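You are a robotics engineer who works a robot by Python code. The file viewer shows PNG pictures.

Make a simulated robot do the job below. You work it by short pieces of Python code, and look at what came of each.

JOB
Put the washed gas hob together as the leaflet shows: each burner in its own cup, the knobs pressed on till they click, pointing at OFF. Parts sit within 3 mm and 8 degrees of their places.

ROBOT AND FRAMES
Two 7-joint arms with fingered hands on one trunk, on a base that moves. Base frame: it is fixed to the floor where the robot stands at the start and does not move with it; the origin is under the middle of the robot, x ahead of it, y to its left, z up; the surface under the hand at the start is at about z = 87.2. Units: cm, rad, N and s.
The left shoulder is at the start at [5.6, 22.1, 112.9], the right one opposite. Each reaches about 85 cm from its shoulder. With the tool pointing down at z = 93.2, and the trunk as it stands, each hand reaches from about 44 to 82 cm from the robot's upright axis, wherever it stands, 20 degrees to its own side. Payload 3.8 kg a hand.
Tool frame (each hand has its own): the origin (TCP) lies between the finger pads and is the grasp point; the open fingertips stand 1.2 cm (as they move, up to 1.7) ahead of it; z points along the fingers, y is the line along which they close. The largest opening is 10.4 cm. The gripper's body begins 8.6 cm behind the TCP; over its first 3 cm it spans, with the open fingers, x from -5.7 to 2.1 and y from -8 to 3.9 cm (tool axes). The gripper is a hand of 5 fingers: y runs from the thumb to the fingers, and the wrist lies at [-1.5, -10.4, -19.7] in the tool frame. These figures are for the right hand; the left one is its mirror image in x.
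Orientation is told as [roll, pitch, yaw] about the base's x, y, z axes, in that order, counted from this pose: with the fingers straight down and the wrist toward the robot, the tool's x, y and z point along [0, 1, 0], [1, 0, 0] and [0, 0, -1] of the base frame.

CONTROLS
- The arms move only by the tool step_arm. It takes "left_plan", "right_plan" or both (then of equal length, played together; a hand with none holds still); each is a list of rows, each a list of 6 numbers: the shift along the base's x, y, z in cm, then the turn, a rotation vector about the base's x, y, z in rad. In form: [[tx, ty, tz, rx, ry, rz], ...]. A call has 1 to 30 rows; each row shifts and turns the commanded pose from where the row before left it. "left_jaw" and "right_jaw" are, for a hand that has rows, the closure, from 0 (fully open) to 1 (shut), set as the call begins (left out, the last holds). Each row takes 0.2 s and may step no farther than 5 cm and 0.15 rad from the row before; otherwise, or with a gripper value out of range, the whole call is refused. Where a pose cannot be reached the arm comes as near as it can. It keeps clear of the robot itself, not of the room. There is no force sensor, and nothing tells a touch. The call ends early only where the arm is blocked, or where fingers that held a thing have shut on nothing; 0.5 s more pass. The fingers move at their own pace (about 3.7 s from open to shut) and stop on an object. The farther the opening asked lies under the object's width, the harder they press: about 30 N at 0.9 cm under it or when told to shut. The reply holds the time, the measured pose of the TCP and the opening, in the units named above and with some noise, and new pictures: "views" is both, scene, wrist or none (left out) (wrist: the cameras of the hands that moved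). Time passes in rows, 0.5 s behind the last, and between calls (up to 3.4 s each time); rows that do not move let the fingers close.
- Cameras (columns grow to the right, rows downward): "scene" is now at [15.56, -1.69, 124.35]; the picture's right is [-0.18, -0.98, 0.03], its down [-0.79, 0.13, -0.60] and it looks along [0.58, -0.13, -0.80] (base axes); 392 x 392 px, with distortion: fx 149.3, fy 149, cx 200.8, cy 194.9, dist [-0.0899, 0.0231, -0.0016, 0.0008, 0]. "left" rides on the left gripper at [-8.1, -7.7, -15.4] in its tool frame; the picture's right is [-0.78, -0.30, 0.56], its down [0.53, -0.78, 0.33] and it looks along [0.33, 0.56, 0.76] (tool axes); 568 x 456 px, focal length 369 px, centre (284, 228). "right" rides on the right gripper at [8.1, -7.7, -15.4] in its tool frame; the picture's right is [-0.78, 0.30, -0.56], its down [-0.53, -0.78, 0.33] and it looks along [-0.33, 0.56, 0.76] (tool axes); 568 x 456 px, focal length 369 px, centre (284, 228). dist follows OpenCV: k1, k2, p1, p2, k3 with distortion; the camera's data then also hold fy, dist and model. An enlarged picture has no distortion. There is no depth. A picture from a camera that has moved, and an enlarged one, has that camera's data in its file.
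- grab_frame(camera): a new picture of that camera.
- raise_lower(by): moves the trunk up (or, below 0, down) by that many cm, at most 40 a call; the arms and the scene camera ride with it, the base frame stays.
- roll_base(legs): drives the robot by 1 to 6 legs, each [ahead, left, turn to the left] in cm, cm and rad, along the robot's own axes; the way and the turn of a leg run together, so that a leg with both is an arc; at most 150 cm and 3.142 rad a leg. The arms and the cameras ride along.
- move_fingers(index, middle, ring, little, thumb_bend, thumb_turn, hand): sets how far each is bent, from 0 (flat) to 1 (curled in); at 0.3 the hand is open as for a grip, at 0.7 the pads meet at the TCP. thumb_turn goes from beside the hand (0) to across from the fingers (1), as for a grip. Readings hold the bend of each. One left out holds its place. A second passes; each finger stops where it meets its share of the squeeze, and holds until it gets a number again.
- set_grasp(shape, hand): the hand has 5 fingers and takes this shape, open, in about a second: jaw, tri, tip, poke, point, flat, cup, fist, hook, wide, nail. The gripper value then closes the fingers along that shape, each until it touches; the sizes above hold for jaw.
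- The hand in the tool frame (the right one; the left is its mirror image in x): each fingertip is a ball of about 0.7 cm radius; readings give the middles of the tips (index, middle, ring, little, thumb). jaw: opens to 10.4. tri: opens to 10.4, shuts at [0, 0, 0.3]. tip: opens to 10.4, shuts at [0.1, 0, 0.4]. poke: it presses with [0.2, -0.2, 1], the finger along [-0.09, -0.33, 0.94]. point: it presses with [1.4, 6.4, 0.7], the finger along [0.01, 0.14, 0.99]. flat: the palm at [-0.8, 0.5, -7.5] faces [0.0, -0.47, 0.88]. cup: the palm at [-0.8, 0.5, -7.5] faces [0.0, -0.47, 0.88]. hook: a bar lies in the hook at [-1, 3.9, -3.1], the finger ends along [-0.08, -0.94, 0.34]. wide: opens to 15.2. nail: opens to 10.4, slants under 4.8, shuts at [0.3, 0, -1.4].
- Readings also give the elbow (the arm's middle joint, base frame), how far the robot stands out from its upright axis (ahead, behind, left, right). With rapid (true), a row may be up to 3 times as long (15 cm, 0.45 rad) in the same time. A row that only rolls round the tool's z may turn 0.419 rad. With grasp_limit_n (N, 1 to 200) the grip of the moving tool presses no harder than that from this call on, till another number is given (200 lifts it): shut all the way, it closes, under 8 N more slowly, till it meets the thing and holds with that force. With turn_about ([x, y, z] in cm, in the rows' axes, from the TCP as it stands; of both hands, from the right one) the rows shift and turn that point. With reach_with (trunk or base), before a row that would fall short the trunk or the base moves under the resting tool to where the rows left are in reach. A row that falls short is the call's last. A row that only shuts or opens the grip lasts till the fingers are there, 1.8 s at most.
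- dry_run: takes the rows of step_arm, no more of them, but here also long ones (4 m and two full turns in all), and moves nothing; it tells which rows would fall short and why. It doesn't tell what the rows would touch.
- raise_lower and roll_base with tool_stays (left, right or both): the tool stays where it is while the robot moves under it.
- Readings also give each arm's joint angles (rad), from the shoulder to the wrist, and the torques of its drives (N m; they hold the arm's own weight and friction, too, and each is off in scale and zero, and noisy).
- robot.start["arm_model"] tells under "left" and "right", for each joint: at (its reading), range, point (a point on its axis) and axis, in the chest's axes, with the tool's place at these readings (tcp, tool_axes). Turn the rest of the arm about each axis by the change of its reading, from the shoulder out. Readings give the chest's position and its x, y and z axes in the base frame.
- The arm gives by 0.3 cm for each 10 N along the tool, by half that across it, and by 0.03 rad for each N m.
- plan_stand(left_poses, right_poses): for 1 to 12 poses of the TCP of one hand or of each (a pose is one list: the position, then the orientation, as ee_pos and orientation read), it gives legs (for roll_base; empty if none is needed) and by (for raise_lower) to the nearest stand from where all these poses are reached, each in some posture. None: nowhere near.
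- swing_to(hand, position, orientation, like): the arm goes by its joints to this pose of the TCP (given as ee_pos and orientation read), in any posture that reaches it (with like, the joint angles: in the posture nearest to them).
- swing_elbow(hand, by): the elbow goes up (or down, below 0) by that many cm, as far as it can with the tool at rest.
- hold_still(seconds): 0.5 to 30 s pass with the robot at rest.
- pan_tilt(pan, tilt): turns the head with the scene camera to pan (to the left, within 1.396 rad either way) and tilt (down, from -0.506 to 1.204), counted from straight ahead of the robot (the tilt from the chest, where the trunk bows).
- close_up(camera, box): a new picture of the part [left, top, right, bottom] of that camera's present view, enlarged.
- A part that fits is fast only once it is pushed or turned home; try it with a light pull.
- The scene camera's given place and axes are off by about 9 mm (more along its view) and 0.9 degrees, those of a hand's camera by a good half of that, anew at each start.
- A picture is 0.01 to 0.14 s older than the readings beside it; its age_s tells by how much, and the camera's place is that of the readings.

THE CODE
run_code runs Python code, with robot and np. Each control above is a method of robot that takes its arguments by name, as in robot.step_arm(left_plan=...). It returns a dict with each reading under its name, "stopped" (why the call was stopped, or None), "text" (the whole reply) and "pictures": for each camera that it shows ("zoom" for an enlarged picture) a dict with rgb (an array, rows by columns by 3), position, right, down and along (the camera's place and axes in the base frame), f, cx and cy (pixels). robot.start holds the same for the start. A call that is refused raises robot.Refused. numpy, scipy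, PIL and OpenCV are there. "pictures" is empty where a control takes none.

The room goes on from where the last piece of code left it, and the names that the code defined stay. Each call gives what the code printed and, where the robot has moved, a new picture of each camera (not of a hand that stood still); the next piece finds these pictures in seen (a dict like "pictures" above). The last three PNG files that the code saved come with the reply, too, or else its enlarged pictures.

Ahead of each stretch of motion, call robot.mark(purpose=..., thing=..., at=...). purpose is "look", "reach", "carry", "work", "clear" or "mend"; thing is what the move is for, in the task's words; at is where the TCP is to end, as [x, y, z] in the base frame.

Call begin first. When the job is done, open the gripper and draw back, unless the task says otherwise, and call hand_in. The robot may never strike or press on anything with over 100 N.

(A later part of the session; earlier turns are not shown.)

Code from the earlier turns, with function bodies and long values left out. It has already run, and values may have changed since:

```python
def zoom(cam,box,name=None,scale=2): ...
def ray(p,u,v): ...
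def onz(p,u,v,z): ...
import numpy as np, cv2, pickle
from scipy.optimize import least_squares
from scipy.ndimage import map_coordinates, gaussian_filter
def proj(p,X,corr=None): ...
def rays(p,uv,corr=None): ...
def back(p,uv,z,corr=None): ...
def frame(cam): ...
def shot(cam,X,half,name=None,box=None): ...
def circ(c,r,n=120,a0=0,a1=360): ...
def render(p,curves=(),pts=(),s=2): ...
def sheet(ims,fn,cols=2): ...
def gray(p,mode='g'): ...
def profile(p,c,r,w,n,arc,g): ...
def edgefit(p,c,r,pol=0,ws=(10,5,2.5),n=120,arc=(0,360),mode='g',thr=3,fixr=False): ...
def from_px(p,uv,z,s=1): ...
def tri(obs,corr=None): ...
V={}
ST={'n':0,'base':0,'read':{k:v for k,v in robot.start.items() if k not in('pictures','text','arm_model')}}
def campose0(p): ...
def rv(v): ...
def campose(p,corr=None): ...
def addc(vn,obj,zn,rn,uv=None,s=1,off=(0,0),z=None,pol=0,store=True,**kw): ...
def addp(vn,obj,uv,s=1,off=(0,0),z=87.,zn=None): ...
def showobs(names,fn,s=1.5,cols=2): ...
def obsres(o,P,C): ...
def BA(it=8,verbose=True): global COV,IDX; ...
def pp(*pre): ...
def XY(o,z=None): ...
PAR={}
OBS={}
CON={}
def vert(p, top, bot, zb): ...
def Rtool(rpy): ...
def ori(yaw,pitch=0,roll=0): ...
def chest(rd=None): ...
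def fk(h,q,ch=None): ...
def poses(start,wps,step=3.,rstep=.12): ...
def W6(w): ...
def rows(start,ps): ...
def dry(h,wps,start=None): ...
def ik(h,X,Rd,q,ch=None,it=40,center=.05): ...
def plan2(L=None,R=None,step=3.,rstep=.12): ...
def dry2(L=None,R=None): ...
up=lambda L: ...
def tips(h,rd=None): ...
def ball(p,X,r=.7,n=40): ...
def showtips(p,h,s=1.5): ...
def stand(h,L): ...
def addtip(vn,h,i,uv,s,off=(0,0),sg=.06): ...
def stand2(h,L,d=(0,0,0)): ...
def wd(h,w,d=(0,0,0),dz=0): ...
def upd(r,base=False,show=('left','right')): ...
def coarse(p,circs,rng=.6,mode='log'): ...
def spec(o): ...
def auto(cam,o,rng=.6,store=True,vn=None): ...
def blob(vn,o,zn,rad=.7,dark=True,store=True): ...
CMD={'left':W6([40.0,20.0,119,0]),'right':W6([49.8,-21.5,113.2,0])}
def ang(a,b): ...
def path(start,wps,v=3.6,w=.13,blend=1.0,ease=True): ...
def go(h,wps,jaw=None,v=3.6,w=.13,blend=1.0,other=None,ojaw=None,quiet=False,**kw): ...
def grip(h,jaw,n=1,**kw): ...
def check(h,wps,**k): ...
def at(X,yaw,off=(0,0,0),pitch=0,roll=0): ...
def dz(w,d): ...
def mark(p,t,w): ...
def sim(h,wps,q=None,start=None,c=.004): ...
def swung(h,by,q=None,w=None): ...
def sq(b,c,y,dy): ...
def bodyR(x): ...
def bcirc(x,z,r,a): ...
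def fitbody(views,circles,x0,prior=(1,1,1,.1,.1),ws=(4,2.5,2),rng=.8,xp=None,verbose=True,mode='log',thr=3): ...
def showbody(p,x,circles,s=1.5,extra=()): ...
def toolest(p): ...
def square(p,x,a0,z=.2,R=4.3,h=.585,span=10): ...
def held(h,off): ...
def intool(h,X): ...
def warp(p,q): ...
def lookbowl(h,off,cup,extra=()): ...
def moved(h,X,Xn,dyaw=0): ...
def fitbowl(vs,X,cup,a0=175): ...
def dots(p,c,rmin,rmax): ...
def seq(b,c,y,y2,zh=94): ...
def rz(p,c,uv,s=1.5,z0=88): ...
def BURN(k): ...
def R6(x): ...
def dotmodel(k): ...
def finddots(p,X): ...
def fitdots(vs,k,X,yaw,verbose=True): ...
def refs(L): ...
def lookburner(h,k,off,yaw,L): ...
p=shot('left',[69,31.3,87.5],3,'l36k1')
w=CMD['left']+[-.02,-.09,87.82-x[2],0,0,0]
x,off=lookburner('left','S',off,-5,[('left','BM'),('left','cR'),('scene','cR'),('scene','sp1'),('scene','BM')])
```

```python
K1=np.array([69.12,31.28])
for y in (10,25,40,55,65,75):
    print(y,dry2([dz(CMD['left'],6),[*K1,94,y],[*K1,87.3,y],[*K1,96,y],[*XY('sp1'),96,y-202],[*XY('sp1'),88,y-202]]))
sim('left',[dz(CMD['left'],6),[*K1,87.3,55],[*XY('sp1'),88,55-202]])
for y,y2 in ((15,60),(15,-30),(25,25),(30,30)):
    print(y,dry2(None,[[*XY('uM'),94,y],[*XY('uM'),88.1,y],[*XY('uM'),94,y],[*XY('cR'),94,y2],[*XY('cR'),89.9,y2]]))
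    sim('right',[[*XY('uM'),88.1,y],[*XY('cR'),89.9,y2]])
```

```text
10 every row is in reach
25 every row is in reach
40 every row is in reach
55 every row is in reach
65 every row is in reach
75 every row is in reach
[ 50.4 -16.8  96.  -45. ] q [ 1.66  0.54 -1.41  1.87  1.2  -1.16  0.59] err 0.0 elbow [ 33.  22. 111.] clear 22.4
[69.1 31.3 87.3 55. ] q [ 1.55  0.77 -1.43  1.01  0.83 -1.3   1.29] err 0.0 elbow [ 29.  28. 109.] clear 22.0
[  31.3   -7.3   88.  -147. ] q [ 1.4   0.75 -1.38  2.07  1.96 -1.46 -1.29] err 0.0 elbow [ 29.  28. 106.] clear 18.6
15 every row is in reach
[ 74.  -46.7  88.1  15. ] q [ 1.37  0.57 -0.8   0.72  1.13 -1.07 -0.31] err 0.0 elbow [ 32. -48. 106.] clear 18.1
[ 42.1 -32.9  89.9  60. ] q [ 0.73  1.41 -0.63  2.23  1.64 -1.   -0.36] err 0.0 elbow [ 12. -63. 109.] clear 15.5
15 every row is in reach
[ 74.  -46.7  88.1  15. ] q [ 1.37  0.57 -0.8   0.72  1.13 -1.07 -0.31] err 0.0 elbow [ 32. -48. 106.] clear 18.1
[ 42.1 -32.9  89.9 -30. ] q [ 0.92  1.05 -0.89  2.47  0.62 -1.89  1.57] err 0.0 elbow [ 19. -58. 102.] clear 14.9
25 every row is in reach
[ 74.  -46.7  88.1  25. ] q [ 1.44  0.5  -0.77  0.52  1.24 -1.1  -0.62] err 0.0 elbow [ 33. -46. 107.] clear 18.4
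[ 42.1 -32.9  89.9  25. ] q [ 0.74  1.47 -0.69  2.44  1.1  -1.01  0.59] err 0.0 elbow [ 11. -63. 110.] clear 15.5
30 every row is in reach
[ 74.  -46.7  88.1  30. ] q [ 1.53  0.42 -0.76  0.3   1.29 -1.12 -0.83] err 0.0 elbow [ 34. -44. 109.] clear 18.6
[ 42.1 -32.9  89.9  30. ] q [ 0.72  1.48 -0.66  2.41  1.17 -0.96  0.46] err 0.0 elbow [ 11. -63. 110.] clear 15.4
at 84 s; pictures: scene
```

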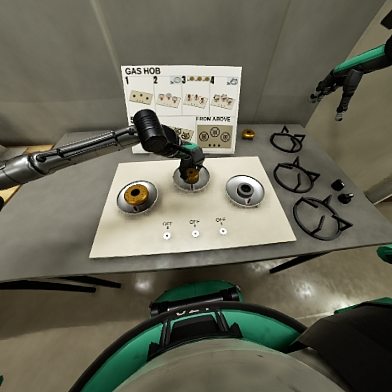

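```python
mark('clear','small burner',dz(CMD['left'],4))
grip('left',1-6.6/15.2,1)
wk=at([*K1,91.5],70,(.2,0,0)); w=at(XY('uM',88.08),15,(-.2,0,0))
mark('reach','medium burner (left hand goes on to its knob)',w)
go('left',[dz(CMD['left'],2),dz(CMD['left'],5.5),[54,18,96,10],dz(wk,2.5),wk],v=[1.4,2.5,3.8,3.6,1.8],other=[dz(w,6)+[-1.5,-1,0,0,0,0],dz(w,2.6)],ojaw=1-8/10.4)
for k in 'LS':
    c={'L':'cL','S':'cM'}[k]; PAR[f'U{k}.x'],PAR[f'U{k}.y']=XY(c)
PAR['Burn.z']=90.43; CON['Burn']=(['Burn.z','cup.z'],lambda a,b:(a-b-1.4)/.02)
refs([('right','uM'),('scene','cR'),('scene','sp1'),('scene','sp3'),('scene','BL'),('scene','BM'),('scene','UL'),('scene','US')]); print(toolest(V[f"r{ST['n']}uM"])[0]-CMD['right'][:3])
fitdots([V[f"r{ST['n']}uM"]],'M',XY('uM',86),-5); print(XY('uM'))
p=shot('left',[*K1,87.5],3,'l42k1'); p['gamma']=.55; render(p).save('b.png')
```

```text
st 41 t 85.0 stopped: None
left [50.18, -16.82, 90.16] [ -0.06  -0.4  -45.26] gap 6.73 q [1.569, 0.548, -1.48, 1.873, 1.082, -1.061, 0.613] elbow [32.81, 22.54, 108.61] 
  tips [[-0.66, 4.05, 0.48], [1.13, 4.02, 0.4], [2.82, 3.99, 0.06], [4.15, 3.95, -1.19], [0.15, -4.23, 0.34]] bend [0.45, 0.44, 0.45, 0.46, 0.44, 1.0] tau [15.54, -0.96, 7.91, 0.01, -0.6, 0.49, 0.06]
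  err [-0.208 -0.036  0.144]
st 42 t 90.2 stopped: None
left [69.04, 31.25, 91.6] [-0.11  0.06 70.13] gap 6.77 q [1.644, 0.665, -1.424, 0.874, 0.82, -1.503, 1.443] elbow [31.28, 25.96, 110.89] 
  tips [[-0.66, 4.05, 0.48], [1.13, 4.02, 0.4], [2.82, 3.99, 0.06], [4.35, 4.21, -1.27], [0.15, -4.23, 0.34]] bend [0.45, 0.44, 0.45, 0.44, 0.44, 1.0] tau [18.86, 0.42, 4.93, 0.1, -1.05, -0.12, 0.11]
right [73.91, -46.39, 90.68] [ 0.11 -0.23 15.18] gap 7.84 q [1.396, 0.569, -0.75, 0.749, 1.084, -1.129, -0.291] elbow [31.7, -48.22, 106.36] 
  tips [[0.63, 4.62, 0.43], [-1.06, 4.72, 0.38], [-2.75, 4.83, -0.02], [-4.28, 4.8, -1.5], [0.0, -4.74, 0.33]] bend [0.39, 0.39, 0.39, 0.41, 0.4, 0.98] tau [16.43, 0.45, 5.1, 4.76, 0.15, 0.76, -0.15]
  left cmd [69.308 31.212 91.5   70.     0.     0.   ] err [-0.268  0.038  0.1  ] rows 24
  right cmd [ 73.932 -46.475  90.68   15.      0.      0.   ] err [-0.022  0.085  0.   ] rows 24
NOTE ["left joints allow a turn about the tool's z of: [1.745, -0.349]", "right joints allow a turn about the tool's z of: [1.396, -0.175]"]
r42uM: d=[-0.03   0.045] dr=-0.001 n=120
s42cR: d=[ 0.007 -0.   ] dr=0.000 n=120
s42sp1: d=[ 0.005 -0.001] dr=0.001 n=120
s42sp3: d=[0.007 0.001] dr=0.000 n=120
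s42BL: d=[0.019 0.014] dr=-0.002 n=120
s42BM: d=[0.005 0.001] dr=0.001 n=120
s42UL: d=[ 0.053 -0.006] dr=-0.001 n=120
s42US: d=[-0.074  0.042] dr=0.003 n=120
[0.003 0.1   0.141]
  right [ 73.956 -46.639  86.076] [ 0.113 -0.077 -4.89 ] 40
burner [ 73.956 -46.639  86.077] [ 0.113 -0.077 -4.89 ] rms 0.05
[ 73.977 -46.661]
at 90 s; pictures: scene, right, left, a.png, b.png
```

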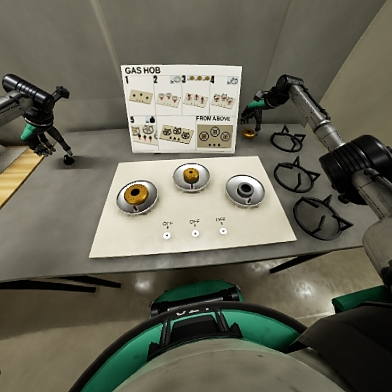

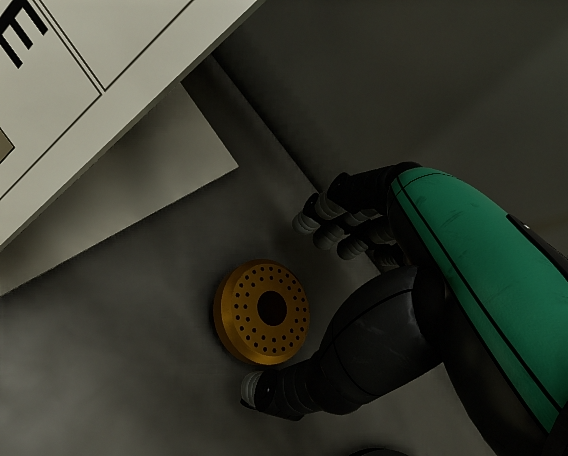

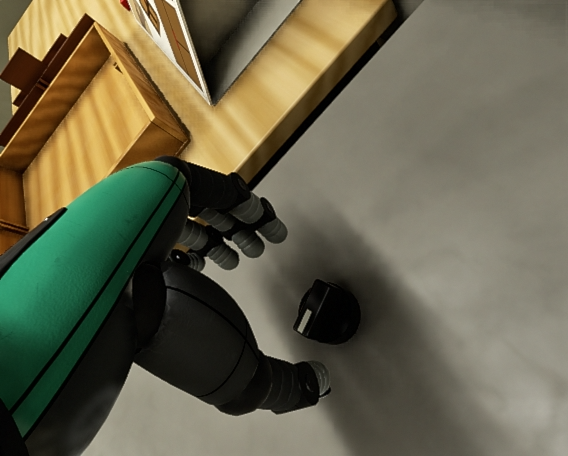

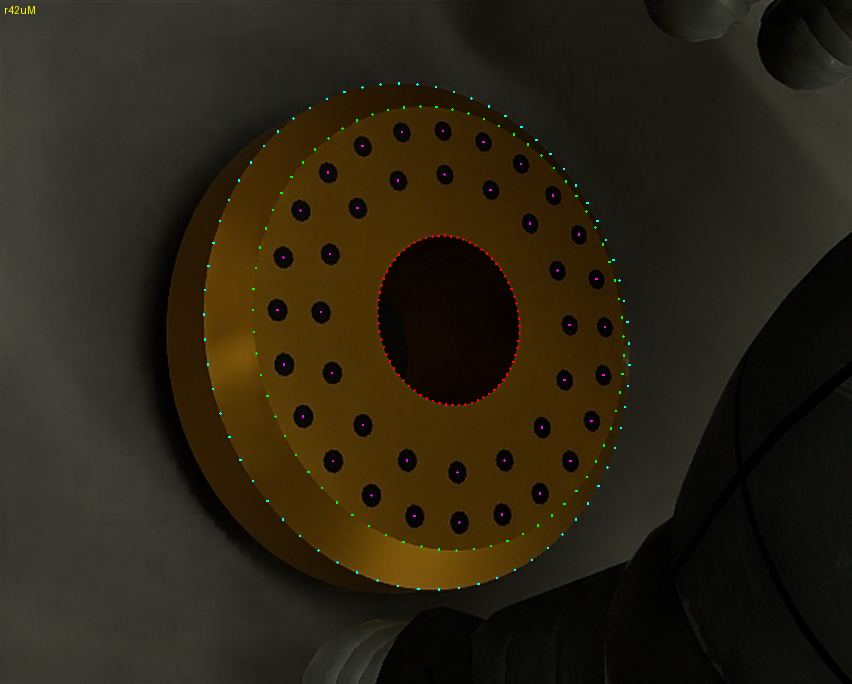

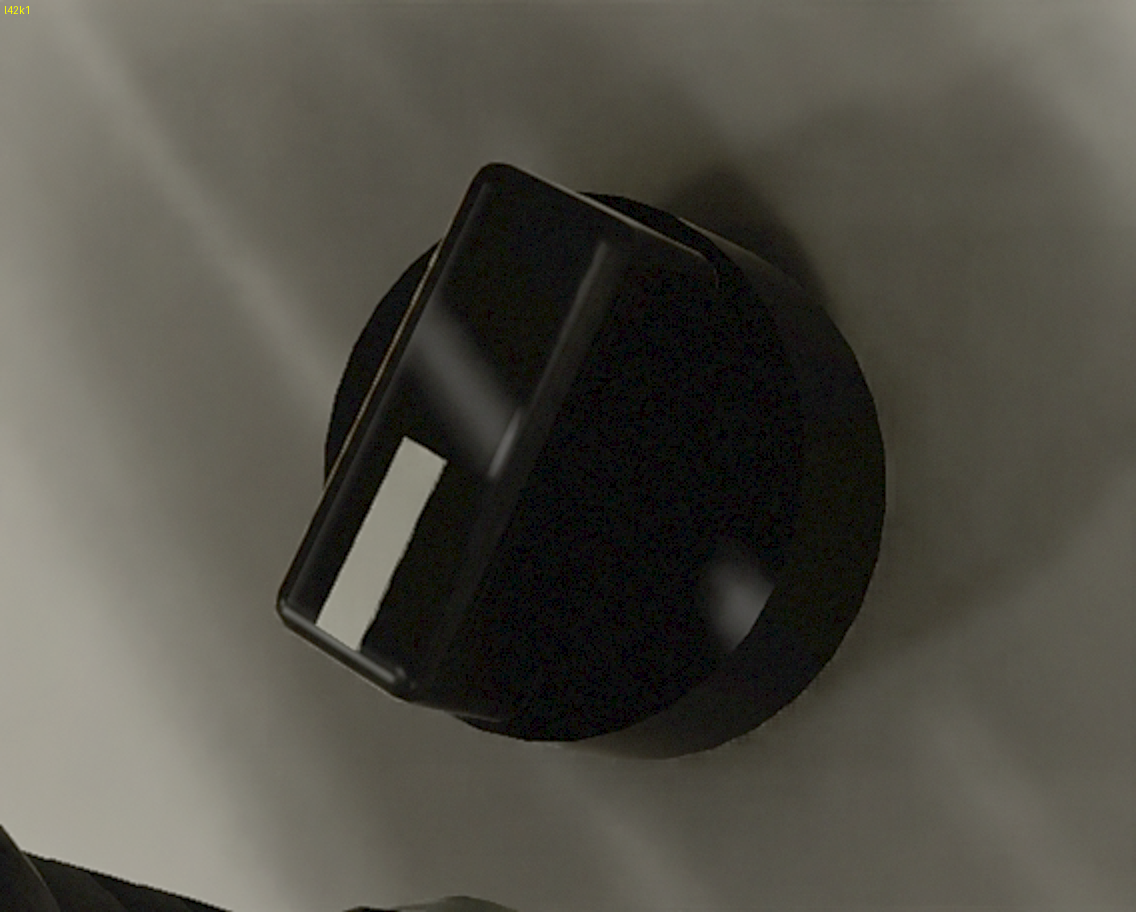

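```python
go('right',[at(XY('uM',88.02)+[0,-.05,0],15,(-.2,0,0))],v=1.3,blend=.6,quiet=True)
grip('right',1-4.8/10.4,1,grasp_limit_n=14); print(tips('right'))
assert 5<ST['read']['right_finger_gap']<6.2
off=(-.28,0,2.1); w=at(XY('cR',89.55),60,off)
mark('carry','medium burner to the right cup',dz(w,-1.7))
go('right',[dz(CMD['right'],1),dz(CMD['right'],6),[57,-44.5,94.5,33],dz(w,2.4),w],v=[1,2.6,3.6,3.6,1.5])
x,off=lookburner('right','M',off,-5,[('right','BR'),('right','US'),('right','BM'),('scene','UL'),('scene','sp1'),('scene','BM')]); print(x[:2]-XY('cR'))
```

```text
st 43 t 91.5 stopped: None
  right cmd [ 73.925 -46.518  88.02   15.      0.      0.   ] err [ 0.085 -0.112 -0.03 ] rows 4
NOTE ["right joints allow a turn about the tool's z of: [1.396, -0.175]"]
st 44 t 92.9 stopped: None
right [74.06, -46.59, 87.99] [ 0.11 -0.23 15.18] gap 5.27 q [1.36, 0.555, -0.744, 0.716, 1.086, -1.079, -0.321] elbow [31.86, -47.59, 105.14] 
  tips [[0.6, 3.57, 0.44], [-1.08, 3.43, 0.39], [-2.7, 2.9, -0.02], [-4.16, 3.11, -1.2], [0.01, -3.29, 0.25]] bend [0.49, 0.49, 0.54, 0.53, 0.51, 1.0] tau [16.45, 0.66, 5.29, 5.02, 0.06, 0.61, -0.12]
  err [ 0.135 -0.072 -0.03 ]
[[ 77.35  -45.075  87.565]
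 [ 77.654 -46.733  87.612]
 [ 77.566 -48.436  88.016]
 [ 78.147 -49.794  89.194]
 [ 70.883 -47.441  87.727]]
st 45 t 96.8 stopped: None
right [41.78, -32.78, 91.66] [ 0.11 -0.23 59.99] gap 5.23 q [0.707, 1.415, -0.55, 2.241, 1.676, -1.037, -0.349] elbow [12.06, -62.92, 108.76] 
  tips [[0.59, 3.38, 0.37], [-1.08, 3.43, 0.39], [-2.7, 2.9, -0.02], [-4.16, 3.11, -1.2], [0.01, -3.29, 0.25]] bend [0.49, 0.49, 0.54, 0.54, 0.51, 1.0] tau [7.84, 4.06, 8.62, 0.53, 0.34, 0.89, -0.1]
  right cmd [ 41.852 -32.749  91.65   60.      0.      0.   ] err [-0.072 -0.031  0.01 ] rows 17
NOTE ["right joints allow a turn about the tool's z of: [0.873, -2.967]"]
r45BR: d=[-0.241  0.023] dr=-0.025 n=81
r45US: d=[-0.26  -0.047] dr=-0.002 n=120
r45BM: d=[-0.263 -0.029] dr=-0.017 n=118
s45UL: d=[-0.001 -0.004] dr=-0.000 n=120
s45sp1: d=[-0.001 -0.006] dr=0.000 n=120
s45BM: d=[-0.014 -0.014] dr=0.007 n=120
  scene [ 42.153 -32.737  89.636] [ 0.32   0.015 -4.343] 40
  right [ 42.105 -32.724  89.652] [ 0.383  0.007 -4.399] 34
burner [ 42.128 -32.714  89.645] [ 0.561 -0.056 -4.382] rms 0.38
tool est-cmd [-0.041 -0.122 -0.013] in tool [-0.2    0.286  1.993]
[0.048 0.19 ]
at 97 s; pictures: scene, right, a.png
```

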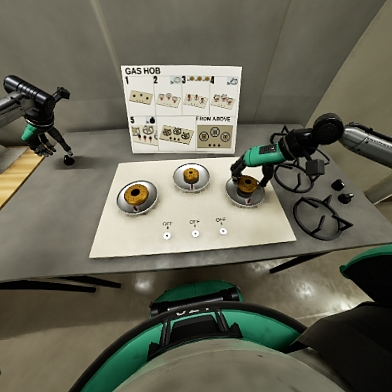

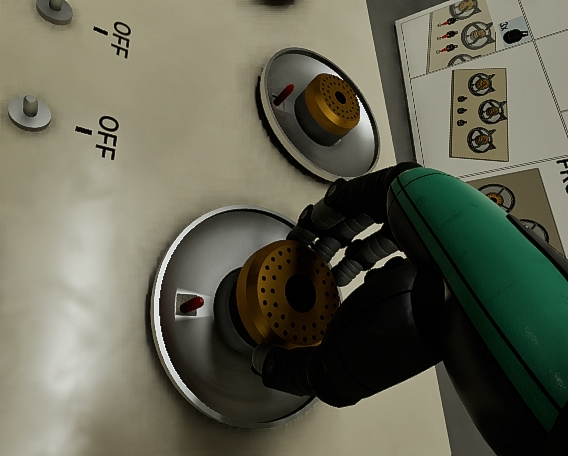

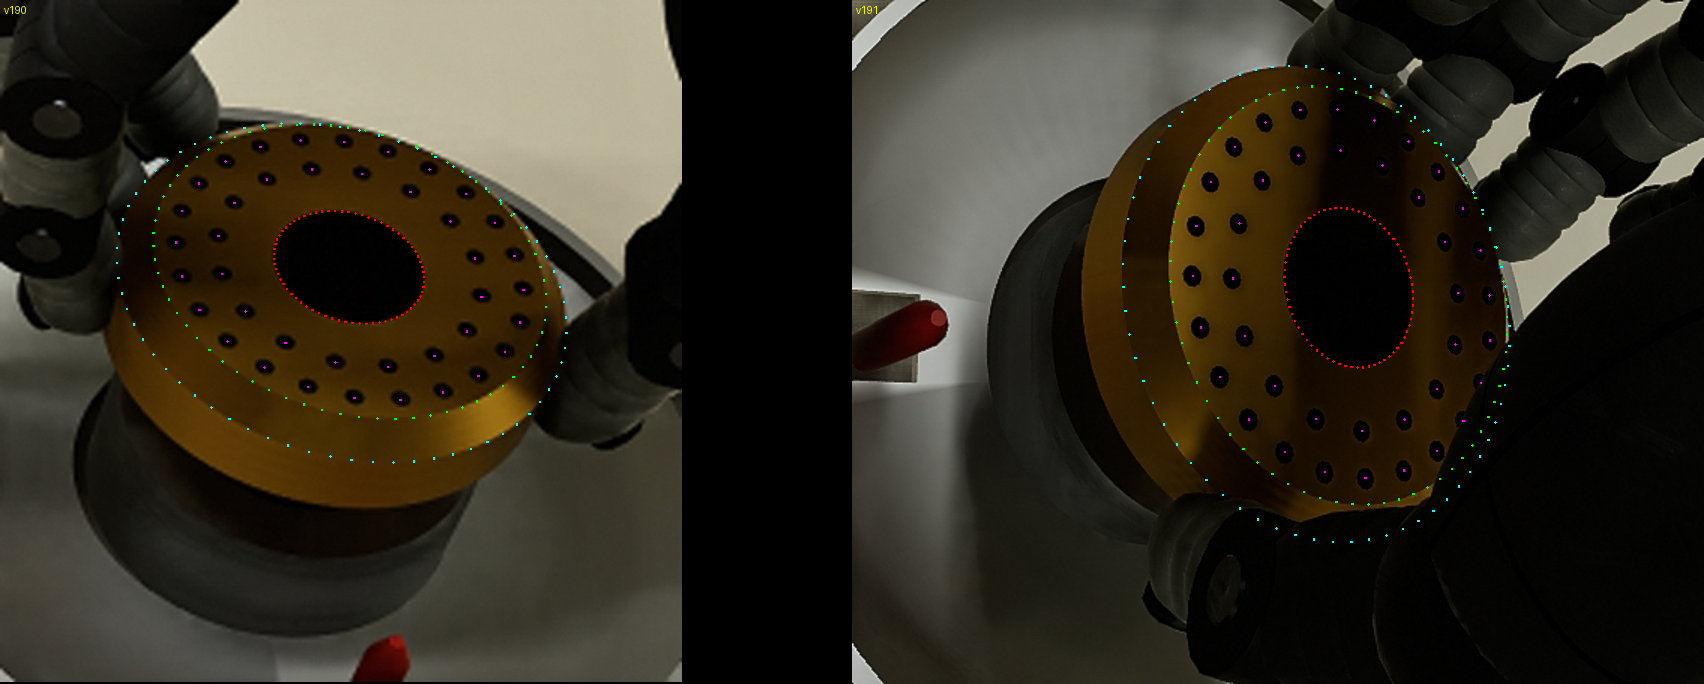

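```python
for o in ['sp2','sp3']: auto('right',o); blob(f"r{ST['n']}{o}",'t'+o[2],'hob.z')
w=CMD['right']+[-.04,-.18,87.82-x[2],0,0,0]
go('right',[dz(w,1.55),w],v=[.4,.6],blend=.5)
x,off=lookburner('right','M',off,-5,[('right','BR'),('right','US'),('right','sp3'),('scene','UL'),('scene','sp1'),('scene','BM')]); print(x[:2]-XY('cR'))
```

```text
r45sp2: d=[-0.011 -0.39 ] dr=-0.016 n=63
r45sp2 t2 [-0.008  0.026] 1329
r45sp3: d=[-0.003  0.02 ] dr=-0.000 n=97
r45sp3 t3 [-0.016  0.027] 1216
st 46 t 98.2 stopped: None
right [41.79, -33.05, 89.85] [ 0.11 -0.23 59.99] gap 5.19 q [0.668, 1.421, -0.572, 2.236, 1.653, -0.99, -0.37] elbow [11.95, -62.41, 108.78] 
  tips [[0.59, 3.38, 0.37], [-1.08, 3.43, 0.39], [-2.7, 2.9, -0.02], [-4.16, 3.11, -1.2], [0.01, -3.29, 0.25]] bend [0.49, 0.49, 0.54, 0.54, 0.51, 1.0] tau [6.88, 5.18, 8.09, 1.25, 0.24, 0.9, -0.12]
  right cmd [ 41.812 -32.929  89.825  60.      0.      0.   ] err [-0.022 -0.121  0.025] rows 5
NOTE ["right joints allow a turn about the tool's z of: [1.745, -2.967]"]
r46BR: d=[ 0.129 -0.015] dr=0.017 n=74
r46US: d=[0.144 0.045] dr=0.002 n=120
r46sp3: d=[0.079 0.016] dr=0.004 n=62
s46UL: d=[ 0.006 -0.002] dr=0.000 n=120
s46sp1: d=[ 0.005 -0.002] dr=0.000 n=120
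s46BM: d=[0.015 0.006] dr=-0.005 n=120
  scene [ 42.09  -32.872  87.82 ] [ 0.064 -0.007 -4.303] 40
  right [ 42.072 -32.881  87.841] [ 0.179  0.138 -4.26 ] 34
burner [ 42.103 -32.879  87.807] [ 0.105 -0.02  -4.288] rms 0.13
tool est-cmd [ 0.001 -0.093  0.028] in tool [-0.183  0.26   2.046]
[0.03  0.012]
at 98 s; pictures: scene, right, a.png
```

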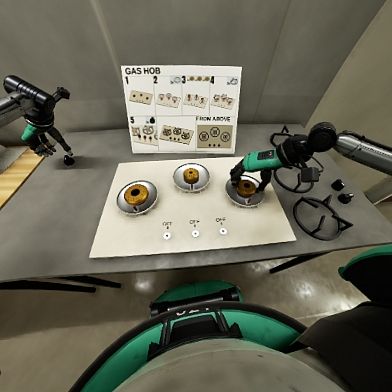

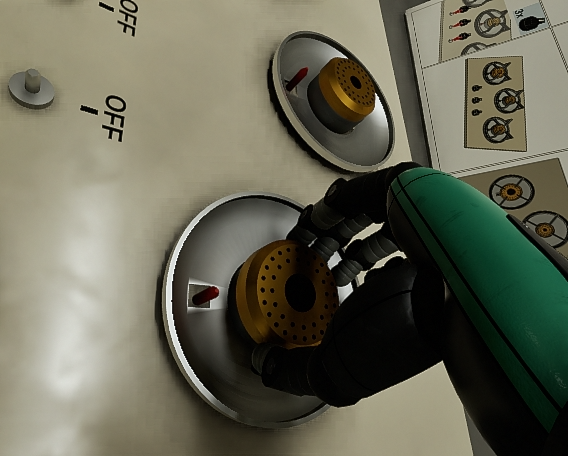

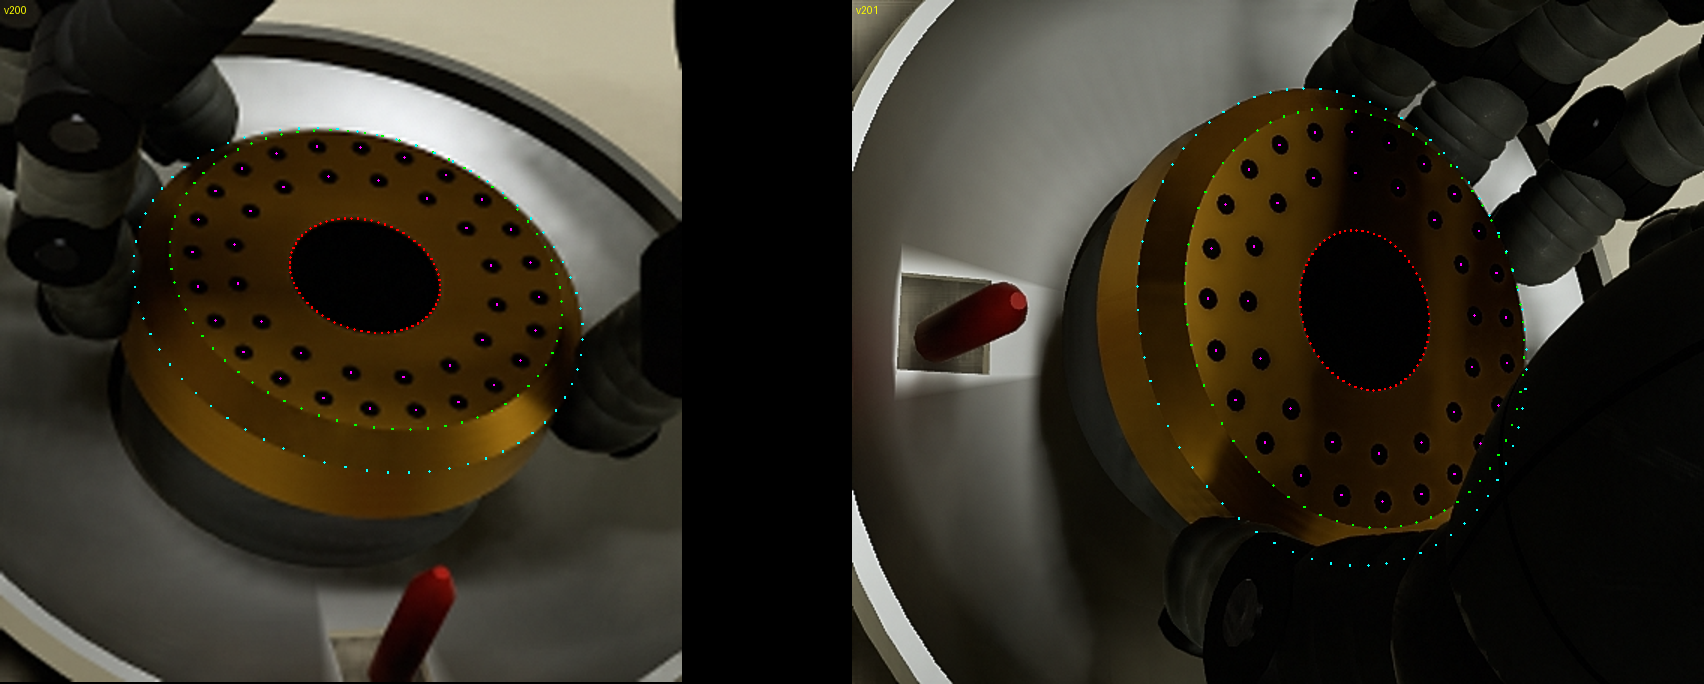

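```python
OBS.pop(('r45sp2','sp2','col.r')); BA()
lib9=r'''
def boxm(lo,hi,Rm=np.eye(3),ds=.3):
    Vv=np.array([[(lo,hi)[i][0],(lo,hi)[j][1],(lo,hi)[k][2]] for i in(0,1) for j in(0,1) for k in(0,1)],float)
    P=[];T=[]
    for a in range(8):
        for b,n in zip((4,2,1),ds):
            if not a&b:
                t=(np.arange(n)+1)[:,None]/(n+1); P.append(Vv[a]+(Vv[a|b]-Vv[a])*t); T.append(np.tile((Vv[a|b]-Vv[a])/np.linalg.norm(Vv[a|b]-Vv[a]),(n,1)))
    return [Vv@Rm.T],np.concatenate(P)@Rm.T,np.concatenate(T)@Rm.T
def circm(r,z,n):
    P=circ([0,0,z],r,n); return P,np.c_[-P[:,1],P[:,0],0*P[:,0]]/r
def gratem(s):
    ri,ro,hr,H,w,rin,ha=s; parts=[];P=[];T=[]
    C=[circm(r,z,96) for r in(ri,ro) for z in(0,hr)]
    for p,t in C: P.append(p);T.append(t)
    A=np.stack([c[0] for c in C],1); parts=list(np.concatenate([A,np.roll(A,1,0)],1))
    for k in range(4):
        Rm=rv([0,0,k*np.pi/2])
        for lo,hi,ds in (((rin,-w/2,H-ha),(ro,w/2,H),(12,2,2)),((ri,-w/2,hr),(ro,w/2,H-ha),(1,1,6))):
            v,p,t=boxm(lo,hi,Rm,ds); parts+=v;P.append(p);T.append(t)
    return parts,np.concatenate(P),np.concatenate(T)
def maskof(p,parts,x):
    H,W=p['rgb'].shape[:2]; m=np.zeros((2*H,2*W),np.uint8); R=R6(x); U=proj(p,x[:3]+np.concatenate(parts)@R.T); i=0
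    for v in parts:
        cv2.fillConvexPoly(m,cv2.convexHull(np.clip((U[i:i+len(v)]*2-.5)*16,-1e6,1e6).astype(np.int32)),1,shift=4); i+=len(v)
    return m
def silh(p,mod,x):
    parts,P,T=mod; R=R6(x); m=maskof(p,parts,x); U=proj(p,x[:3]+P@R.T); D=proj(p,x[:3]+(P+T*.01)@R.T)-U
    N=np.c_[D[:,1],-D[:,0]]/np.linalg.norm(D,axis=1)[:,None]; f=lambda S:map_coordinates(m,[S[:,1]*2-.5,S[:,0]*2-.5],order=0,cval=1)
    a=(f(U+N*1.1)==0)&(f(U+N*3)==0); b=(f(U-N*1.1)==0)&(f(U-N*3)==0); N[b]*=-1; i=np.where(a^b)[0]
    return i,U[i],N[i]
def silfind(p,g,mod,x,w,thr=5):
    i,U,N=silh(p,mod,x); t=np.arange(-w,w+.01,.25); S=U[:,None]+N[:,None]*t[None,:,None]
    f=lambda S: map_coordinates(g,[S[...,1]-.5,S[...,0]-.5],order=1,mode='nearest')
    a,b=f(S+N[:,None]*.75),f(S-N[:,None]*.75); G=a-b; k=G.argmax(1); j=np.arange(len(i))
    ok=(60*np.log((a[j,k]+6)/(b[j,k]+6))>thr)&(k>0)&(k<len(t)-1)
    return i[ok],S[j,k][ok],N[ok]
def silcoarse(p,mod,x,rng,yr=0):
    g=gray(p,'log'); px=np.linalg.norm(campose(p)[0]-x[:3])/p['f']; st=rng/8; sg=max(1,st/px*.6); gs=gaussian_filter(g,sg); best=(-1e9,)
    D=np.stack(np.meshgrid(np.arange(-8,9),np.arange(-8,9),[0]),-1).reshape(-1,3)*st
    for a in np.radians(np.arange(-yr,yr+.1,1.5)):
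        y=x.copy(); y[5]+=a; i,U,N=silh(p,mod,y); S=proj(p,(y[:3]+mod[1][i]@R6(y).T)[None]+D[:,None])
        f=lambda S: map_coordinates(gs,[S[...,1]-.5,S[...,0]-.5],order=1,mode='nearest')
        sc=np.tanh((f(S+N*sg)-f(S-N*sg))/30).mean(1)
        if sc.max()>best[0]: y[:3]+=D[sc.argmax()]; best=(sc.max(),y)
    return best[1]
def silres(p,P,x,m): i,E,N=m; return ((proj(p,x[:3]+P[i]@R6(x).T)-E)*N).sum(1)
def fitsil(vs,mod,x0,rng=.6,yr=3,ws=(7,4,2.5,1.5),prior=(1,1,.5,.08,.08,.2),verbose=True,extra=None):
    x0=np.array(x0,float); M=[]; ys=[]; ex=lambda p,y: extra(p,y) if extra else []
    for p in vs:
        g=gray(p); y=silcoarse(p,mod,x0,rng,yr) if rng else x0.copy()
        for w in ws:
            m=silfind(p,g,mod,y,w); y=least_squares(lambda y:np.r_[silres(p,mod[1],y,m),ex(p,y),(y-x0)/prior],y,loss='cauchy',f_scale=max(.5,w/4)).x
        M.append(m); ys.append(y)
        if verbose: print(' ',p['name'],p['cam'],y[:3],np.degrees(y[3:]),len(m[0]),'of',len(silh(p,mod,y)[0]),'rms',silres(p,mod[1],y,m).std().round(2))
    f=lambda y:np.concatenate([np.r_[silres(p,mod[1],y,m),ex(p,y)] for p,m in zip(vs,M)])
    x=least_squares(lambda y:np.r_[f(y),(y-x0)/prior],ys[-1],loss='soft_l1',f_scale=.5).x
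    if verbose and len(vs)>1: print('joint',x[:3],np.degrees(x[3:]),'rms',f(x).std().round(2))
    return x,M
def showsil(vs,mod,x,fn='a.png'):
    for p in vs: p['gamma']=.6
    sheet([render(p,pts=[silh(p,mod,x)[1]],s=1.5*(1.16 if p['cam']=='scene' else 1)) for p in vs],fn)
'''
open('lib9.py','w').write(lib9); exec(lib9)
GS=np.array([6.6,7.35,.8,4.7,.55,2.25,1.0]); G0={'g1':[29.5,-52.7,86.02,0,0,np.radians(39.9)],'g2':[46.25,-54.2,86.02,0,0,np.radians(59.9)],'g3':[67.15,-63.3,86.02,0,0,np.radians(77.9)]}
L=[('s0g1','g1'),('s0g2','g2'),('s0g3','g3'),('r2g2','g2'),('r2g3','g3')]
for it in range(2):
    mod=gratem(GS); Ms=[fitsil([V[n]],mod,G0[g],rng=.6/(1+2*it),prior=(1,1,.01,.001,.001,.2)) for n,g in L]
    def f(v):
        P=gratem(v[:7])[1]; return np.concatenate([silres(V[n],P,np.r_[v[7+3*i:9+3*i],86.02,0,0,v[9+3*i]],Ms[i][1][0]) for i,(n,g) in enumerate(L)])
    s=least_squares(f,np.r_[GS,np.concatenate([m[0][[0,1,5]] for m in Ms])],loss='soft_l1',f_scale=.5); GS=s.x[:7]; print(GS,s.x[7:].reshape(-1,3)*[1,1,57.3],f(s.x).std())
    for i,(n,g) in enumerate(L): G0[g]=np.r_[s.x[7+3*i:9+3*i],86.02,0,0,s.x[9+3*i]]
GM=gratem(GS); showsil([V['s0g3'],V['r2g3']],GM,G0['g3'])
```

```text
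chi2 173.8 n 291 worst [('scene', 10.3), ('right', 9.1), (('left', 18), 3.9), (('right', 45), 2.9), (('left', 5), 2.8), (('left', 7), 2.6)]
scene [-0.691 -0.206 -1.591] [-0.571 -0.675  0.207] +- [0.046 0.046 0.043]
left [ 0.    -0.024 -0.177] [-0.068 -0.158 -0.007] +- [0.033 0.032 0.036]
right [-0.403 -0.33  -0.515] [-0.33   0.064 -0.386] +- [0.051 0.051 0.054]
('base', 0) [ 0.011  0.038 -0.001] [] +- [0.054 0.052 0.001]
  s0g1 scene [ 29.253 -52.865  86.022] [-0.425 -0.004 39.994] 247 of 277 rms 0.61
  s0g2 scene [ 46.092 -54.218  86.123] [-0.298 -0.002 59.908] 275 of 285 rms 0.64
  s0g3 scene [ 67.193 -63.378  86.021] [ 0.008  0.127 77.836] 256 of 274 rms 0.63
  r2g2 right [ 46.183 -54.444  86.162] [-0.337 -0.21  59.969] 157 of 183 rms 0.38
  r2g3 right [ 67.159 -63.42   86.208] [-0.19  -0.23  77.969] 261 of 302 rms 0.62
[6.632 7.4   0.819 4.653 0.527 2.235 1.012] [[ 29.262 -52.876  39.932]
 [ 46.187 -54.374  59.924]
 [ 67.257 -63.442  77.841]
 [ 46.174 -54.457  60.005]
 [ 67.273 -63.496  77.966]] 0.4216570536820478
  s0g1 scene [ 29.261 -52.874  86.02 ] [ 0.007  0.002 39.922] 256 of 276 rms 0.39
  s0g2 scene [ 46.186 -54.37   86.021] [-0.002 -0.001 59.92 ] 275 of 280 rms 0.39
  s0g3 scene [ 67.259 -63.444  86.019] [ 0.01   0.011 77.82 ] 274 of 277 rms 0.35
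  r2g2 right [ 46.178 -54.454  86.02 ] [-0.013 -0.009 59.986] 164 of 182 rms 0.53
  r2g3 right [ 67.272 -63.491  86.019] [ 0.051  0.005 77.968] 272 of 302 rms 0.41
[6.634 7.401 0.818 4.652 0.524 2.225 1.014] [[ 29.263 -52.878  39.922]
 [ 46.19  -54.376  59.915]
 [ 67.261 -63.446  77.837]
 [ 46.174 -54.454  59.996]
 [ 67.274 -63.495  77.973]] 0.40711826158144343
at 98 s; pictures: a.png
```

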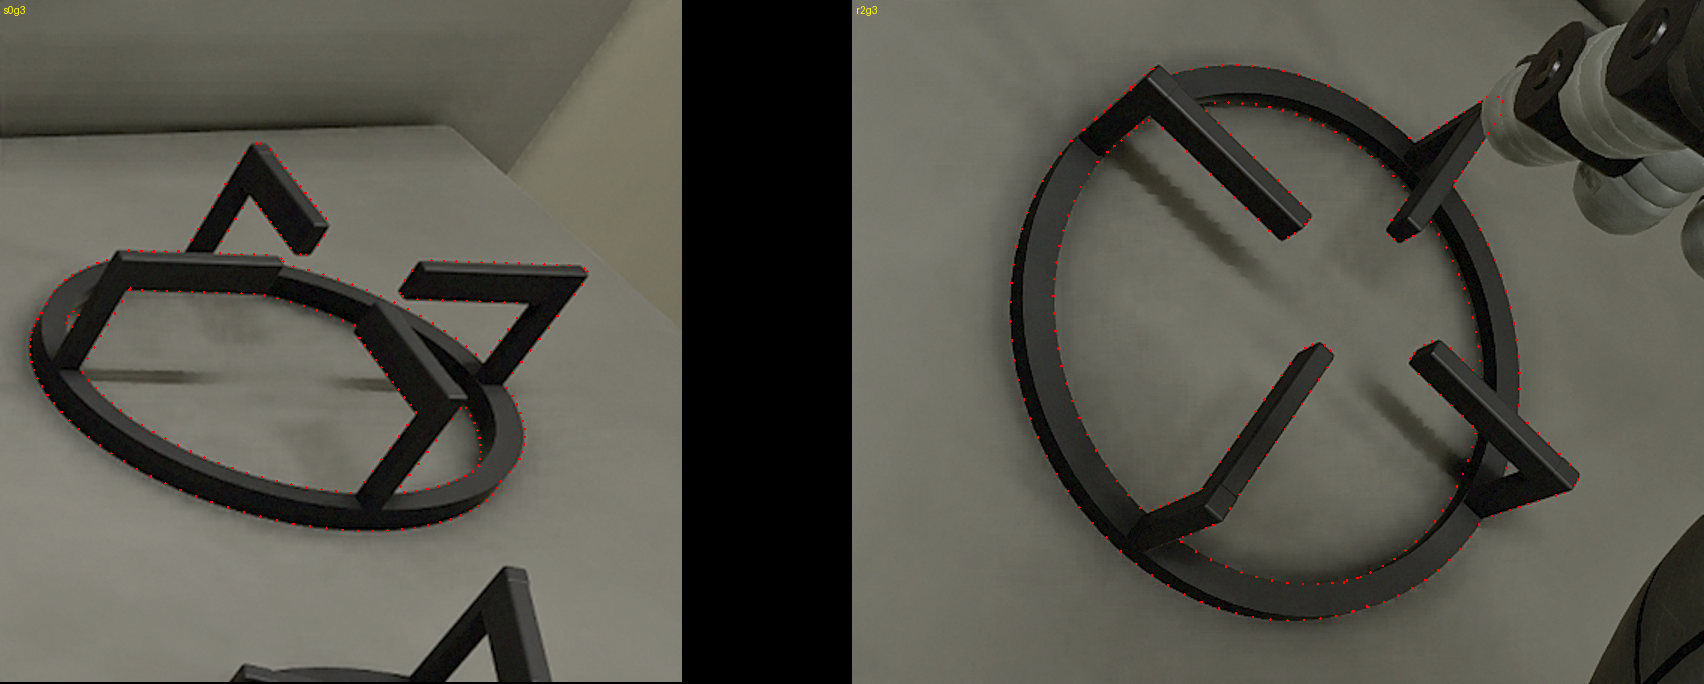

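```python
GO=(3.35,0,4.55)
def gpose(g,yaw): return at(G0[g][:3],yaw,GO)
def gseq(g,y,c): a=gpose(g,y); b=at(XY(c,87.2),40,GO); return [dz(a,6),a,dz(a,7),dz(b,6),b,dz(b,5)]
print(dry2(None,[dz(CMD['right'],6)]+gseq('g2',60,'cL')+gseq('g1',40,'cM')+gseq('g3',-12,'cR')))
sim('right',[s for a in (gseq('g2',60,'cL'),gseq('g1',40,'cM'),gseq('g3',-12,'cR')) for s in a[1:5:3]])
mark('clear','medium burner',dz(CMD['right'],4))
grip('right',1-7.4/10.4,1)
go('right',[dz(CMD['right'],2.5)],v=1.5,blend=.4,quiet=True)
w=gpose('g2',60); mark('reach','first pan support (grate)',w)
go('right',[dz(CMD['right'],2.5),dz(w,4.5),dz(w,2.2)],jaw=1-3/10.4,v=[2,3,1.5])
def lookgrate(h,X,yaw,L,tilt=(0,0),sc=True,**kw):
    vs=([shot('scene',X+[0,0,2.2],8.8)] if sc else [])+[shot(h,X+[0,0,2.2],8.8)]; refs(L)
    x,M=fitsil(vs,GM,np.r_[X,tilt,np.radians(yaw)],**kw); t,R=toolest(vs[-1]); print('tool est-cmd',t-CMD[h][:3],'in tool',R.T@(x[:3]-t))
    showsil(vs,GM,x); return x,R.T@(x[:3]-t),vs
PAR['UM.x'],PAR['UM.y']=XY('cR')
x,off,vs=lookgrate('right',G0['g2'][:3],60,[('scene','UM'),('scene','BR'),('scene','sp1'),('right','UM'),('right','BR')],prior=(1,1,.05,.003,.003,.2))
```

```text
every row is in reach
[ 49.1 -56.1  90.6  60. ] q [ 0.73  1.39 -0.49  1.47  1.98 -1.33 -1.11] err 0.0 elbow [ 12. -63. 109.] clear 22.2
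[47.3 -1.6 91.8 40. ] q [ 1.21  0.26 -1.11  1.86  0.74 -1.47  0.63] err 0.0 elbow [ 32. -39.  99.] clear 11.7
[ 31.4 -55.4  90.6  40. ] q [ 1.22  2.22 -1.36  2.18  2.3  -0.81 -1.06] err 0.22 elbow [ -7. -59. 121.] clear 11.8
[ 52.7 -19.2  91.8  40. ] q [ 1.19  0.76 -0.99  1.95  1.06 -1.26  0.33] err 0.0 elbow [ 27. -53. 102.] clear 15.2
[ 66.6 -66.8  90.6 -12. ] q [ 1.32  0.95 -0.83  0.86  1.13 -1.06 -0.  ] err 0.0 elbow [ 25. -57. 107.] clear 15.4
[ 44.2 -35.5  91.8  40. ] q [ 0.93  1.5  -0.8   2.26  1.49 -0.94  0.05] err 0.0 elbow [ 11. -63. 111.] clear 19.4
st 47 t 99.4 stopped: None
right [41.81, -33.05, 89.81] [ 0.11 -0.23 59.99] gap 7.51 q [0.668, 1.419, -0.572, 2.234, 1.651, -0.99, -0.37] elbow [11.95, -62.41, 108.78] 
  tips [[0.64, 4.39, 0.39], [-1.1, 4.32, 0.34], [-2.7, 4.5, -0.07], [-4.21, 4.34, -1.35], [-0.07, -4.45, 0.33]] bend [0.42, 0.42, 0.42, 0.43, 0.41, 0.99] tau [7.1, 4.63, 7.76, 1.03, 0.19, 0.77, -0.12]
  err [-0.002 -0.121 -0.015]
st 48 t 100.4 stopped: None
  right cmd [ 41.812 -32.929  92.325  60.      0.      0.   ] err [-0.022 -0.011 -0.145] rows 3
NOTE ["right joints allow a turn about the tool's z of: [0.873, -2.967]"]
st 49 t 103.4 stopped: None
right [49.27, -56.17, 92.73] [-0.06  0.11 60.1 ] gap 3.07 q [0.789, 1.389, -0.494, 1.471, 1.972, -1.375, -1.082] elbow [12.75, -62.39, 108.77] 
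  tips [[0.6, 2.21, 0.4], [-1.03, 2.26, 0.41], [-2.73, 2.33, 0.02], [-4.27, 2.58, -1.2], [0.06, -2.29, 0.26]] bend [0.58, 0.58, 0.58, 0.58, 0.59, 1.0] tau [8.97, 7.31, 8.83, 0.94, 0.65, 0.38, -0.13]
  right cmd [ 49.075 -56.129  92.77   60.      0.      0.   ] err [ 0.195 -0.041 -0.04 ] rows 13
NOTE ["right joints allow a turn about the tool's z of: [4.014, -1.92]"]
s49UM: d=[-0.022  0.011] dr=-0.000 n=120
s49BR: d=[ 0.001 -0.008] dr=0.009 n=120
s49sp1: d=[-0.002 -0.002] dr=0.000 n=120
r49UM: d=[-0.694 -0.694] dr=0.000 n=0 BAD
r49BR: d=[-0.199  0.081] dr=0.009 n=46
  v208 scene [ 46.171 -54.356  86.021] [ 0.061  0.034 59.892] 239 of 273 rms 0.4
  v209 right [ 46.178 -54.335  85.959] [ 0.12   0.043 59.86 ] 208 of 309 rms 0.46
joint [ 46.166 -54.347  86.015] [ 0.135  0.021 59.861] rms 0.52
tool est-cmd [ 0.012 -0.072 -0.06 ] in tool [3.45  0.134 6.698]
at 103 s; pictures: scene, right, a.png
```

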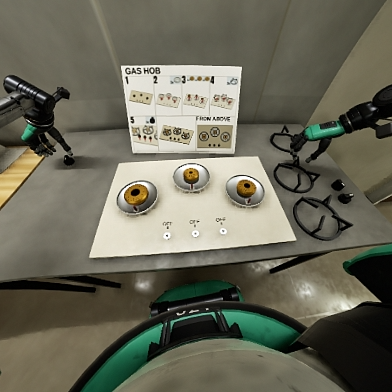

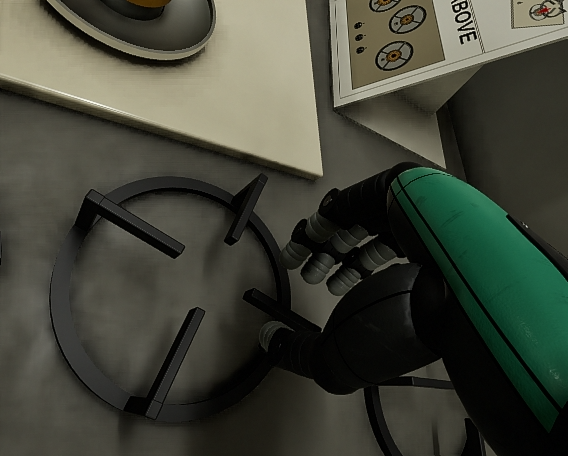

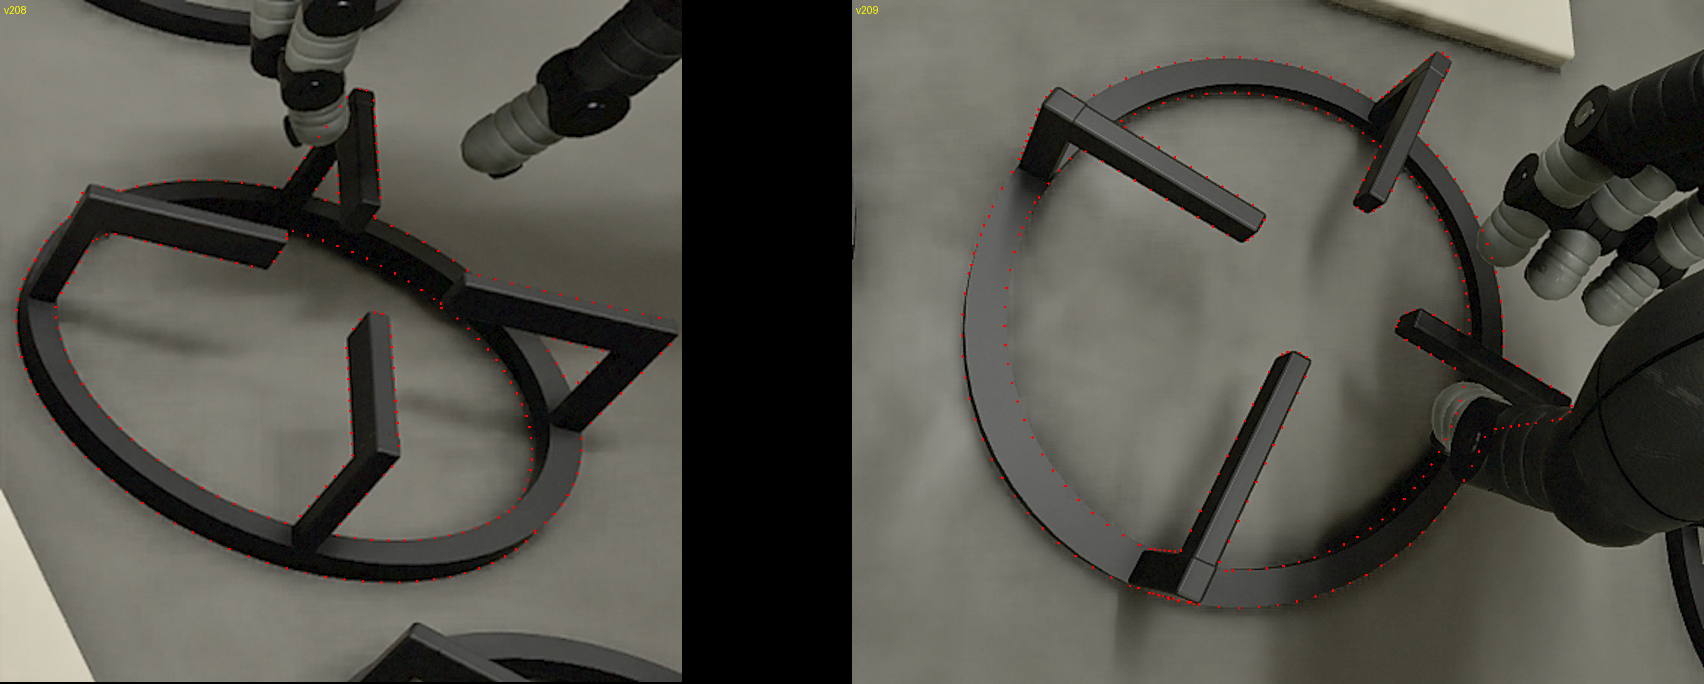

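```python
go('right',[w+[0,.1,.03,0,0,0]],v=1.3,blend=.6,quiet=True)
grip('right',1,1,grasp_limit_n=40)
mark('carry','first pan support to the left burner',at(XY('cL',87.2),40,GO))
go('right',[dz(CMD['right'],2.5)],v=.8,blend=.8)
x,off,vs=lookgrate('right',held('right',GO),60,[('scene','UM'),('scene','sp1'),('right','BR')],rng=1,yr=7.5,ws=(12,8,5,3,2,1.5),prior=(1,1,1,.2,.2,.3))
```

```text
st 50 t 104.4 stopped: None
  right cmd [ 49.075 -56.029  90.6    60.      0.      0.   ] err [ 0.005 -0.011  0.07 ] rows 3
NOTE ["right joints allow a turn about the tool's z of: [2.443, -1.92]"]
st 51 t 106.5 stopped: None
right [49.06, -56.06, 90.66] [ 0.    0.17 60.05] gap 0.0 q [0.742, 1.388, -0.503, 1.47, 1.981, -1.328, -1.114] elbow [12.37, -62.5, 108.76] 
  tips [[0.76, 0.82, 0.43], [-1.02, 0.68, 0.36], [-2.85, 0.69, 0.05], [-4.34, 0.48, -1.29], [0.03, -0.66, 0.33]] bend [0.7, 0.7, 0.7, 0.71, 0.71, 1.0] tau [8.82, 7.46, 8.91, 0.37, 0.81, 0.43, -0.1]
  err [-0.015 -0.031  0.06 ]
st 52 t 107.9 stopped: None
right [49.12, -56.08, 92.98] [-0.29  0.11 60.05] gap 0.0 q [0.784, 1.391, -0.482, 1.48, 1.97, -1.377, -1.075] elbow [12.55, -62.9, 109.06] 
  tips [[0.76, 0.93, 0.41], [-1.11, 0.7, 0.3], [-2.66, 0.56, -0.14], [-4.34, 0.48, -1.29], [0.04, -0.6, 0.33]] bend [0.68, 0.7, 0.71, 0.71, 0.71, 1.0] tau [9.49, 7.3, 9.68, 1.0, 1.11, 0.42, -0.08]
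  right cmd [ 49.075 -56.029  93.1    60.      0.      0.   ] err [ 0.045 -0.051 -0.12 ] rows 5
NOTE ["right joints allow a turn about the tool's z of: [4.014, -1.92]"]
s52UM: d=[ 0.011 -0.002] dr=-0.001 n=120
s52sp1: d=[0.012 0.   ] dr=0.000 n=120
r52BR: d=[-0.046  0.217] dr=0.032 n=48
  v215 scene [ 46.781 -54.277  88.019] [-5.42  -3.045 51.955] 237 of 277 rms 0.46
  v216 right [ 46.714 -54.188  88.132] [-3.803 -2.943 53.945] 122 of 300 rms 0.6
joint [ 46.708 -54.176  88.108] [-5.251 -2.97  51.947] rms 0.87
tool est-cmd [-0.002 -0.093 -0.023] in tool [3.029 0.515 4.963]
at 108 s; pictures: scene, right, a.png
```

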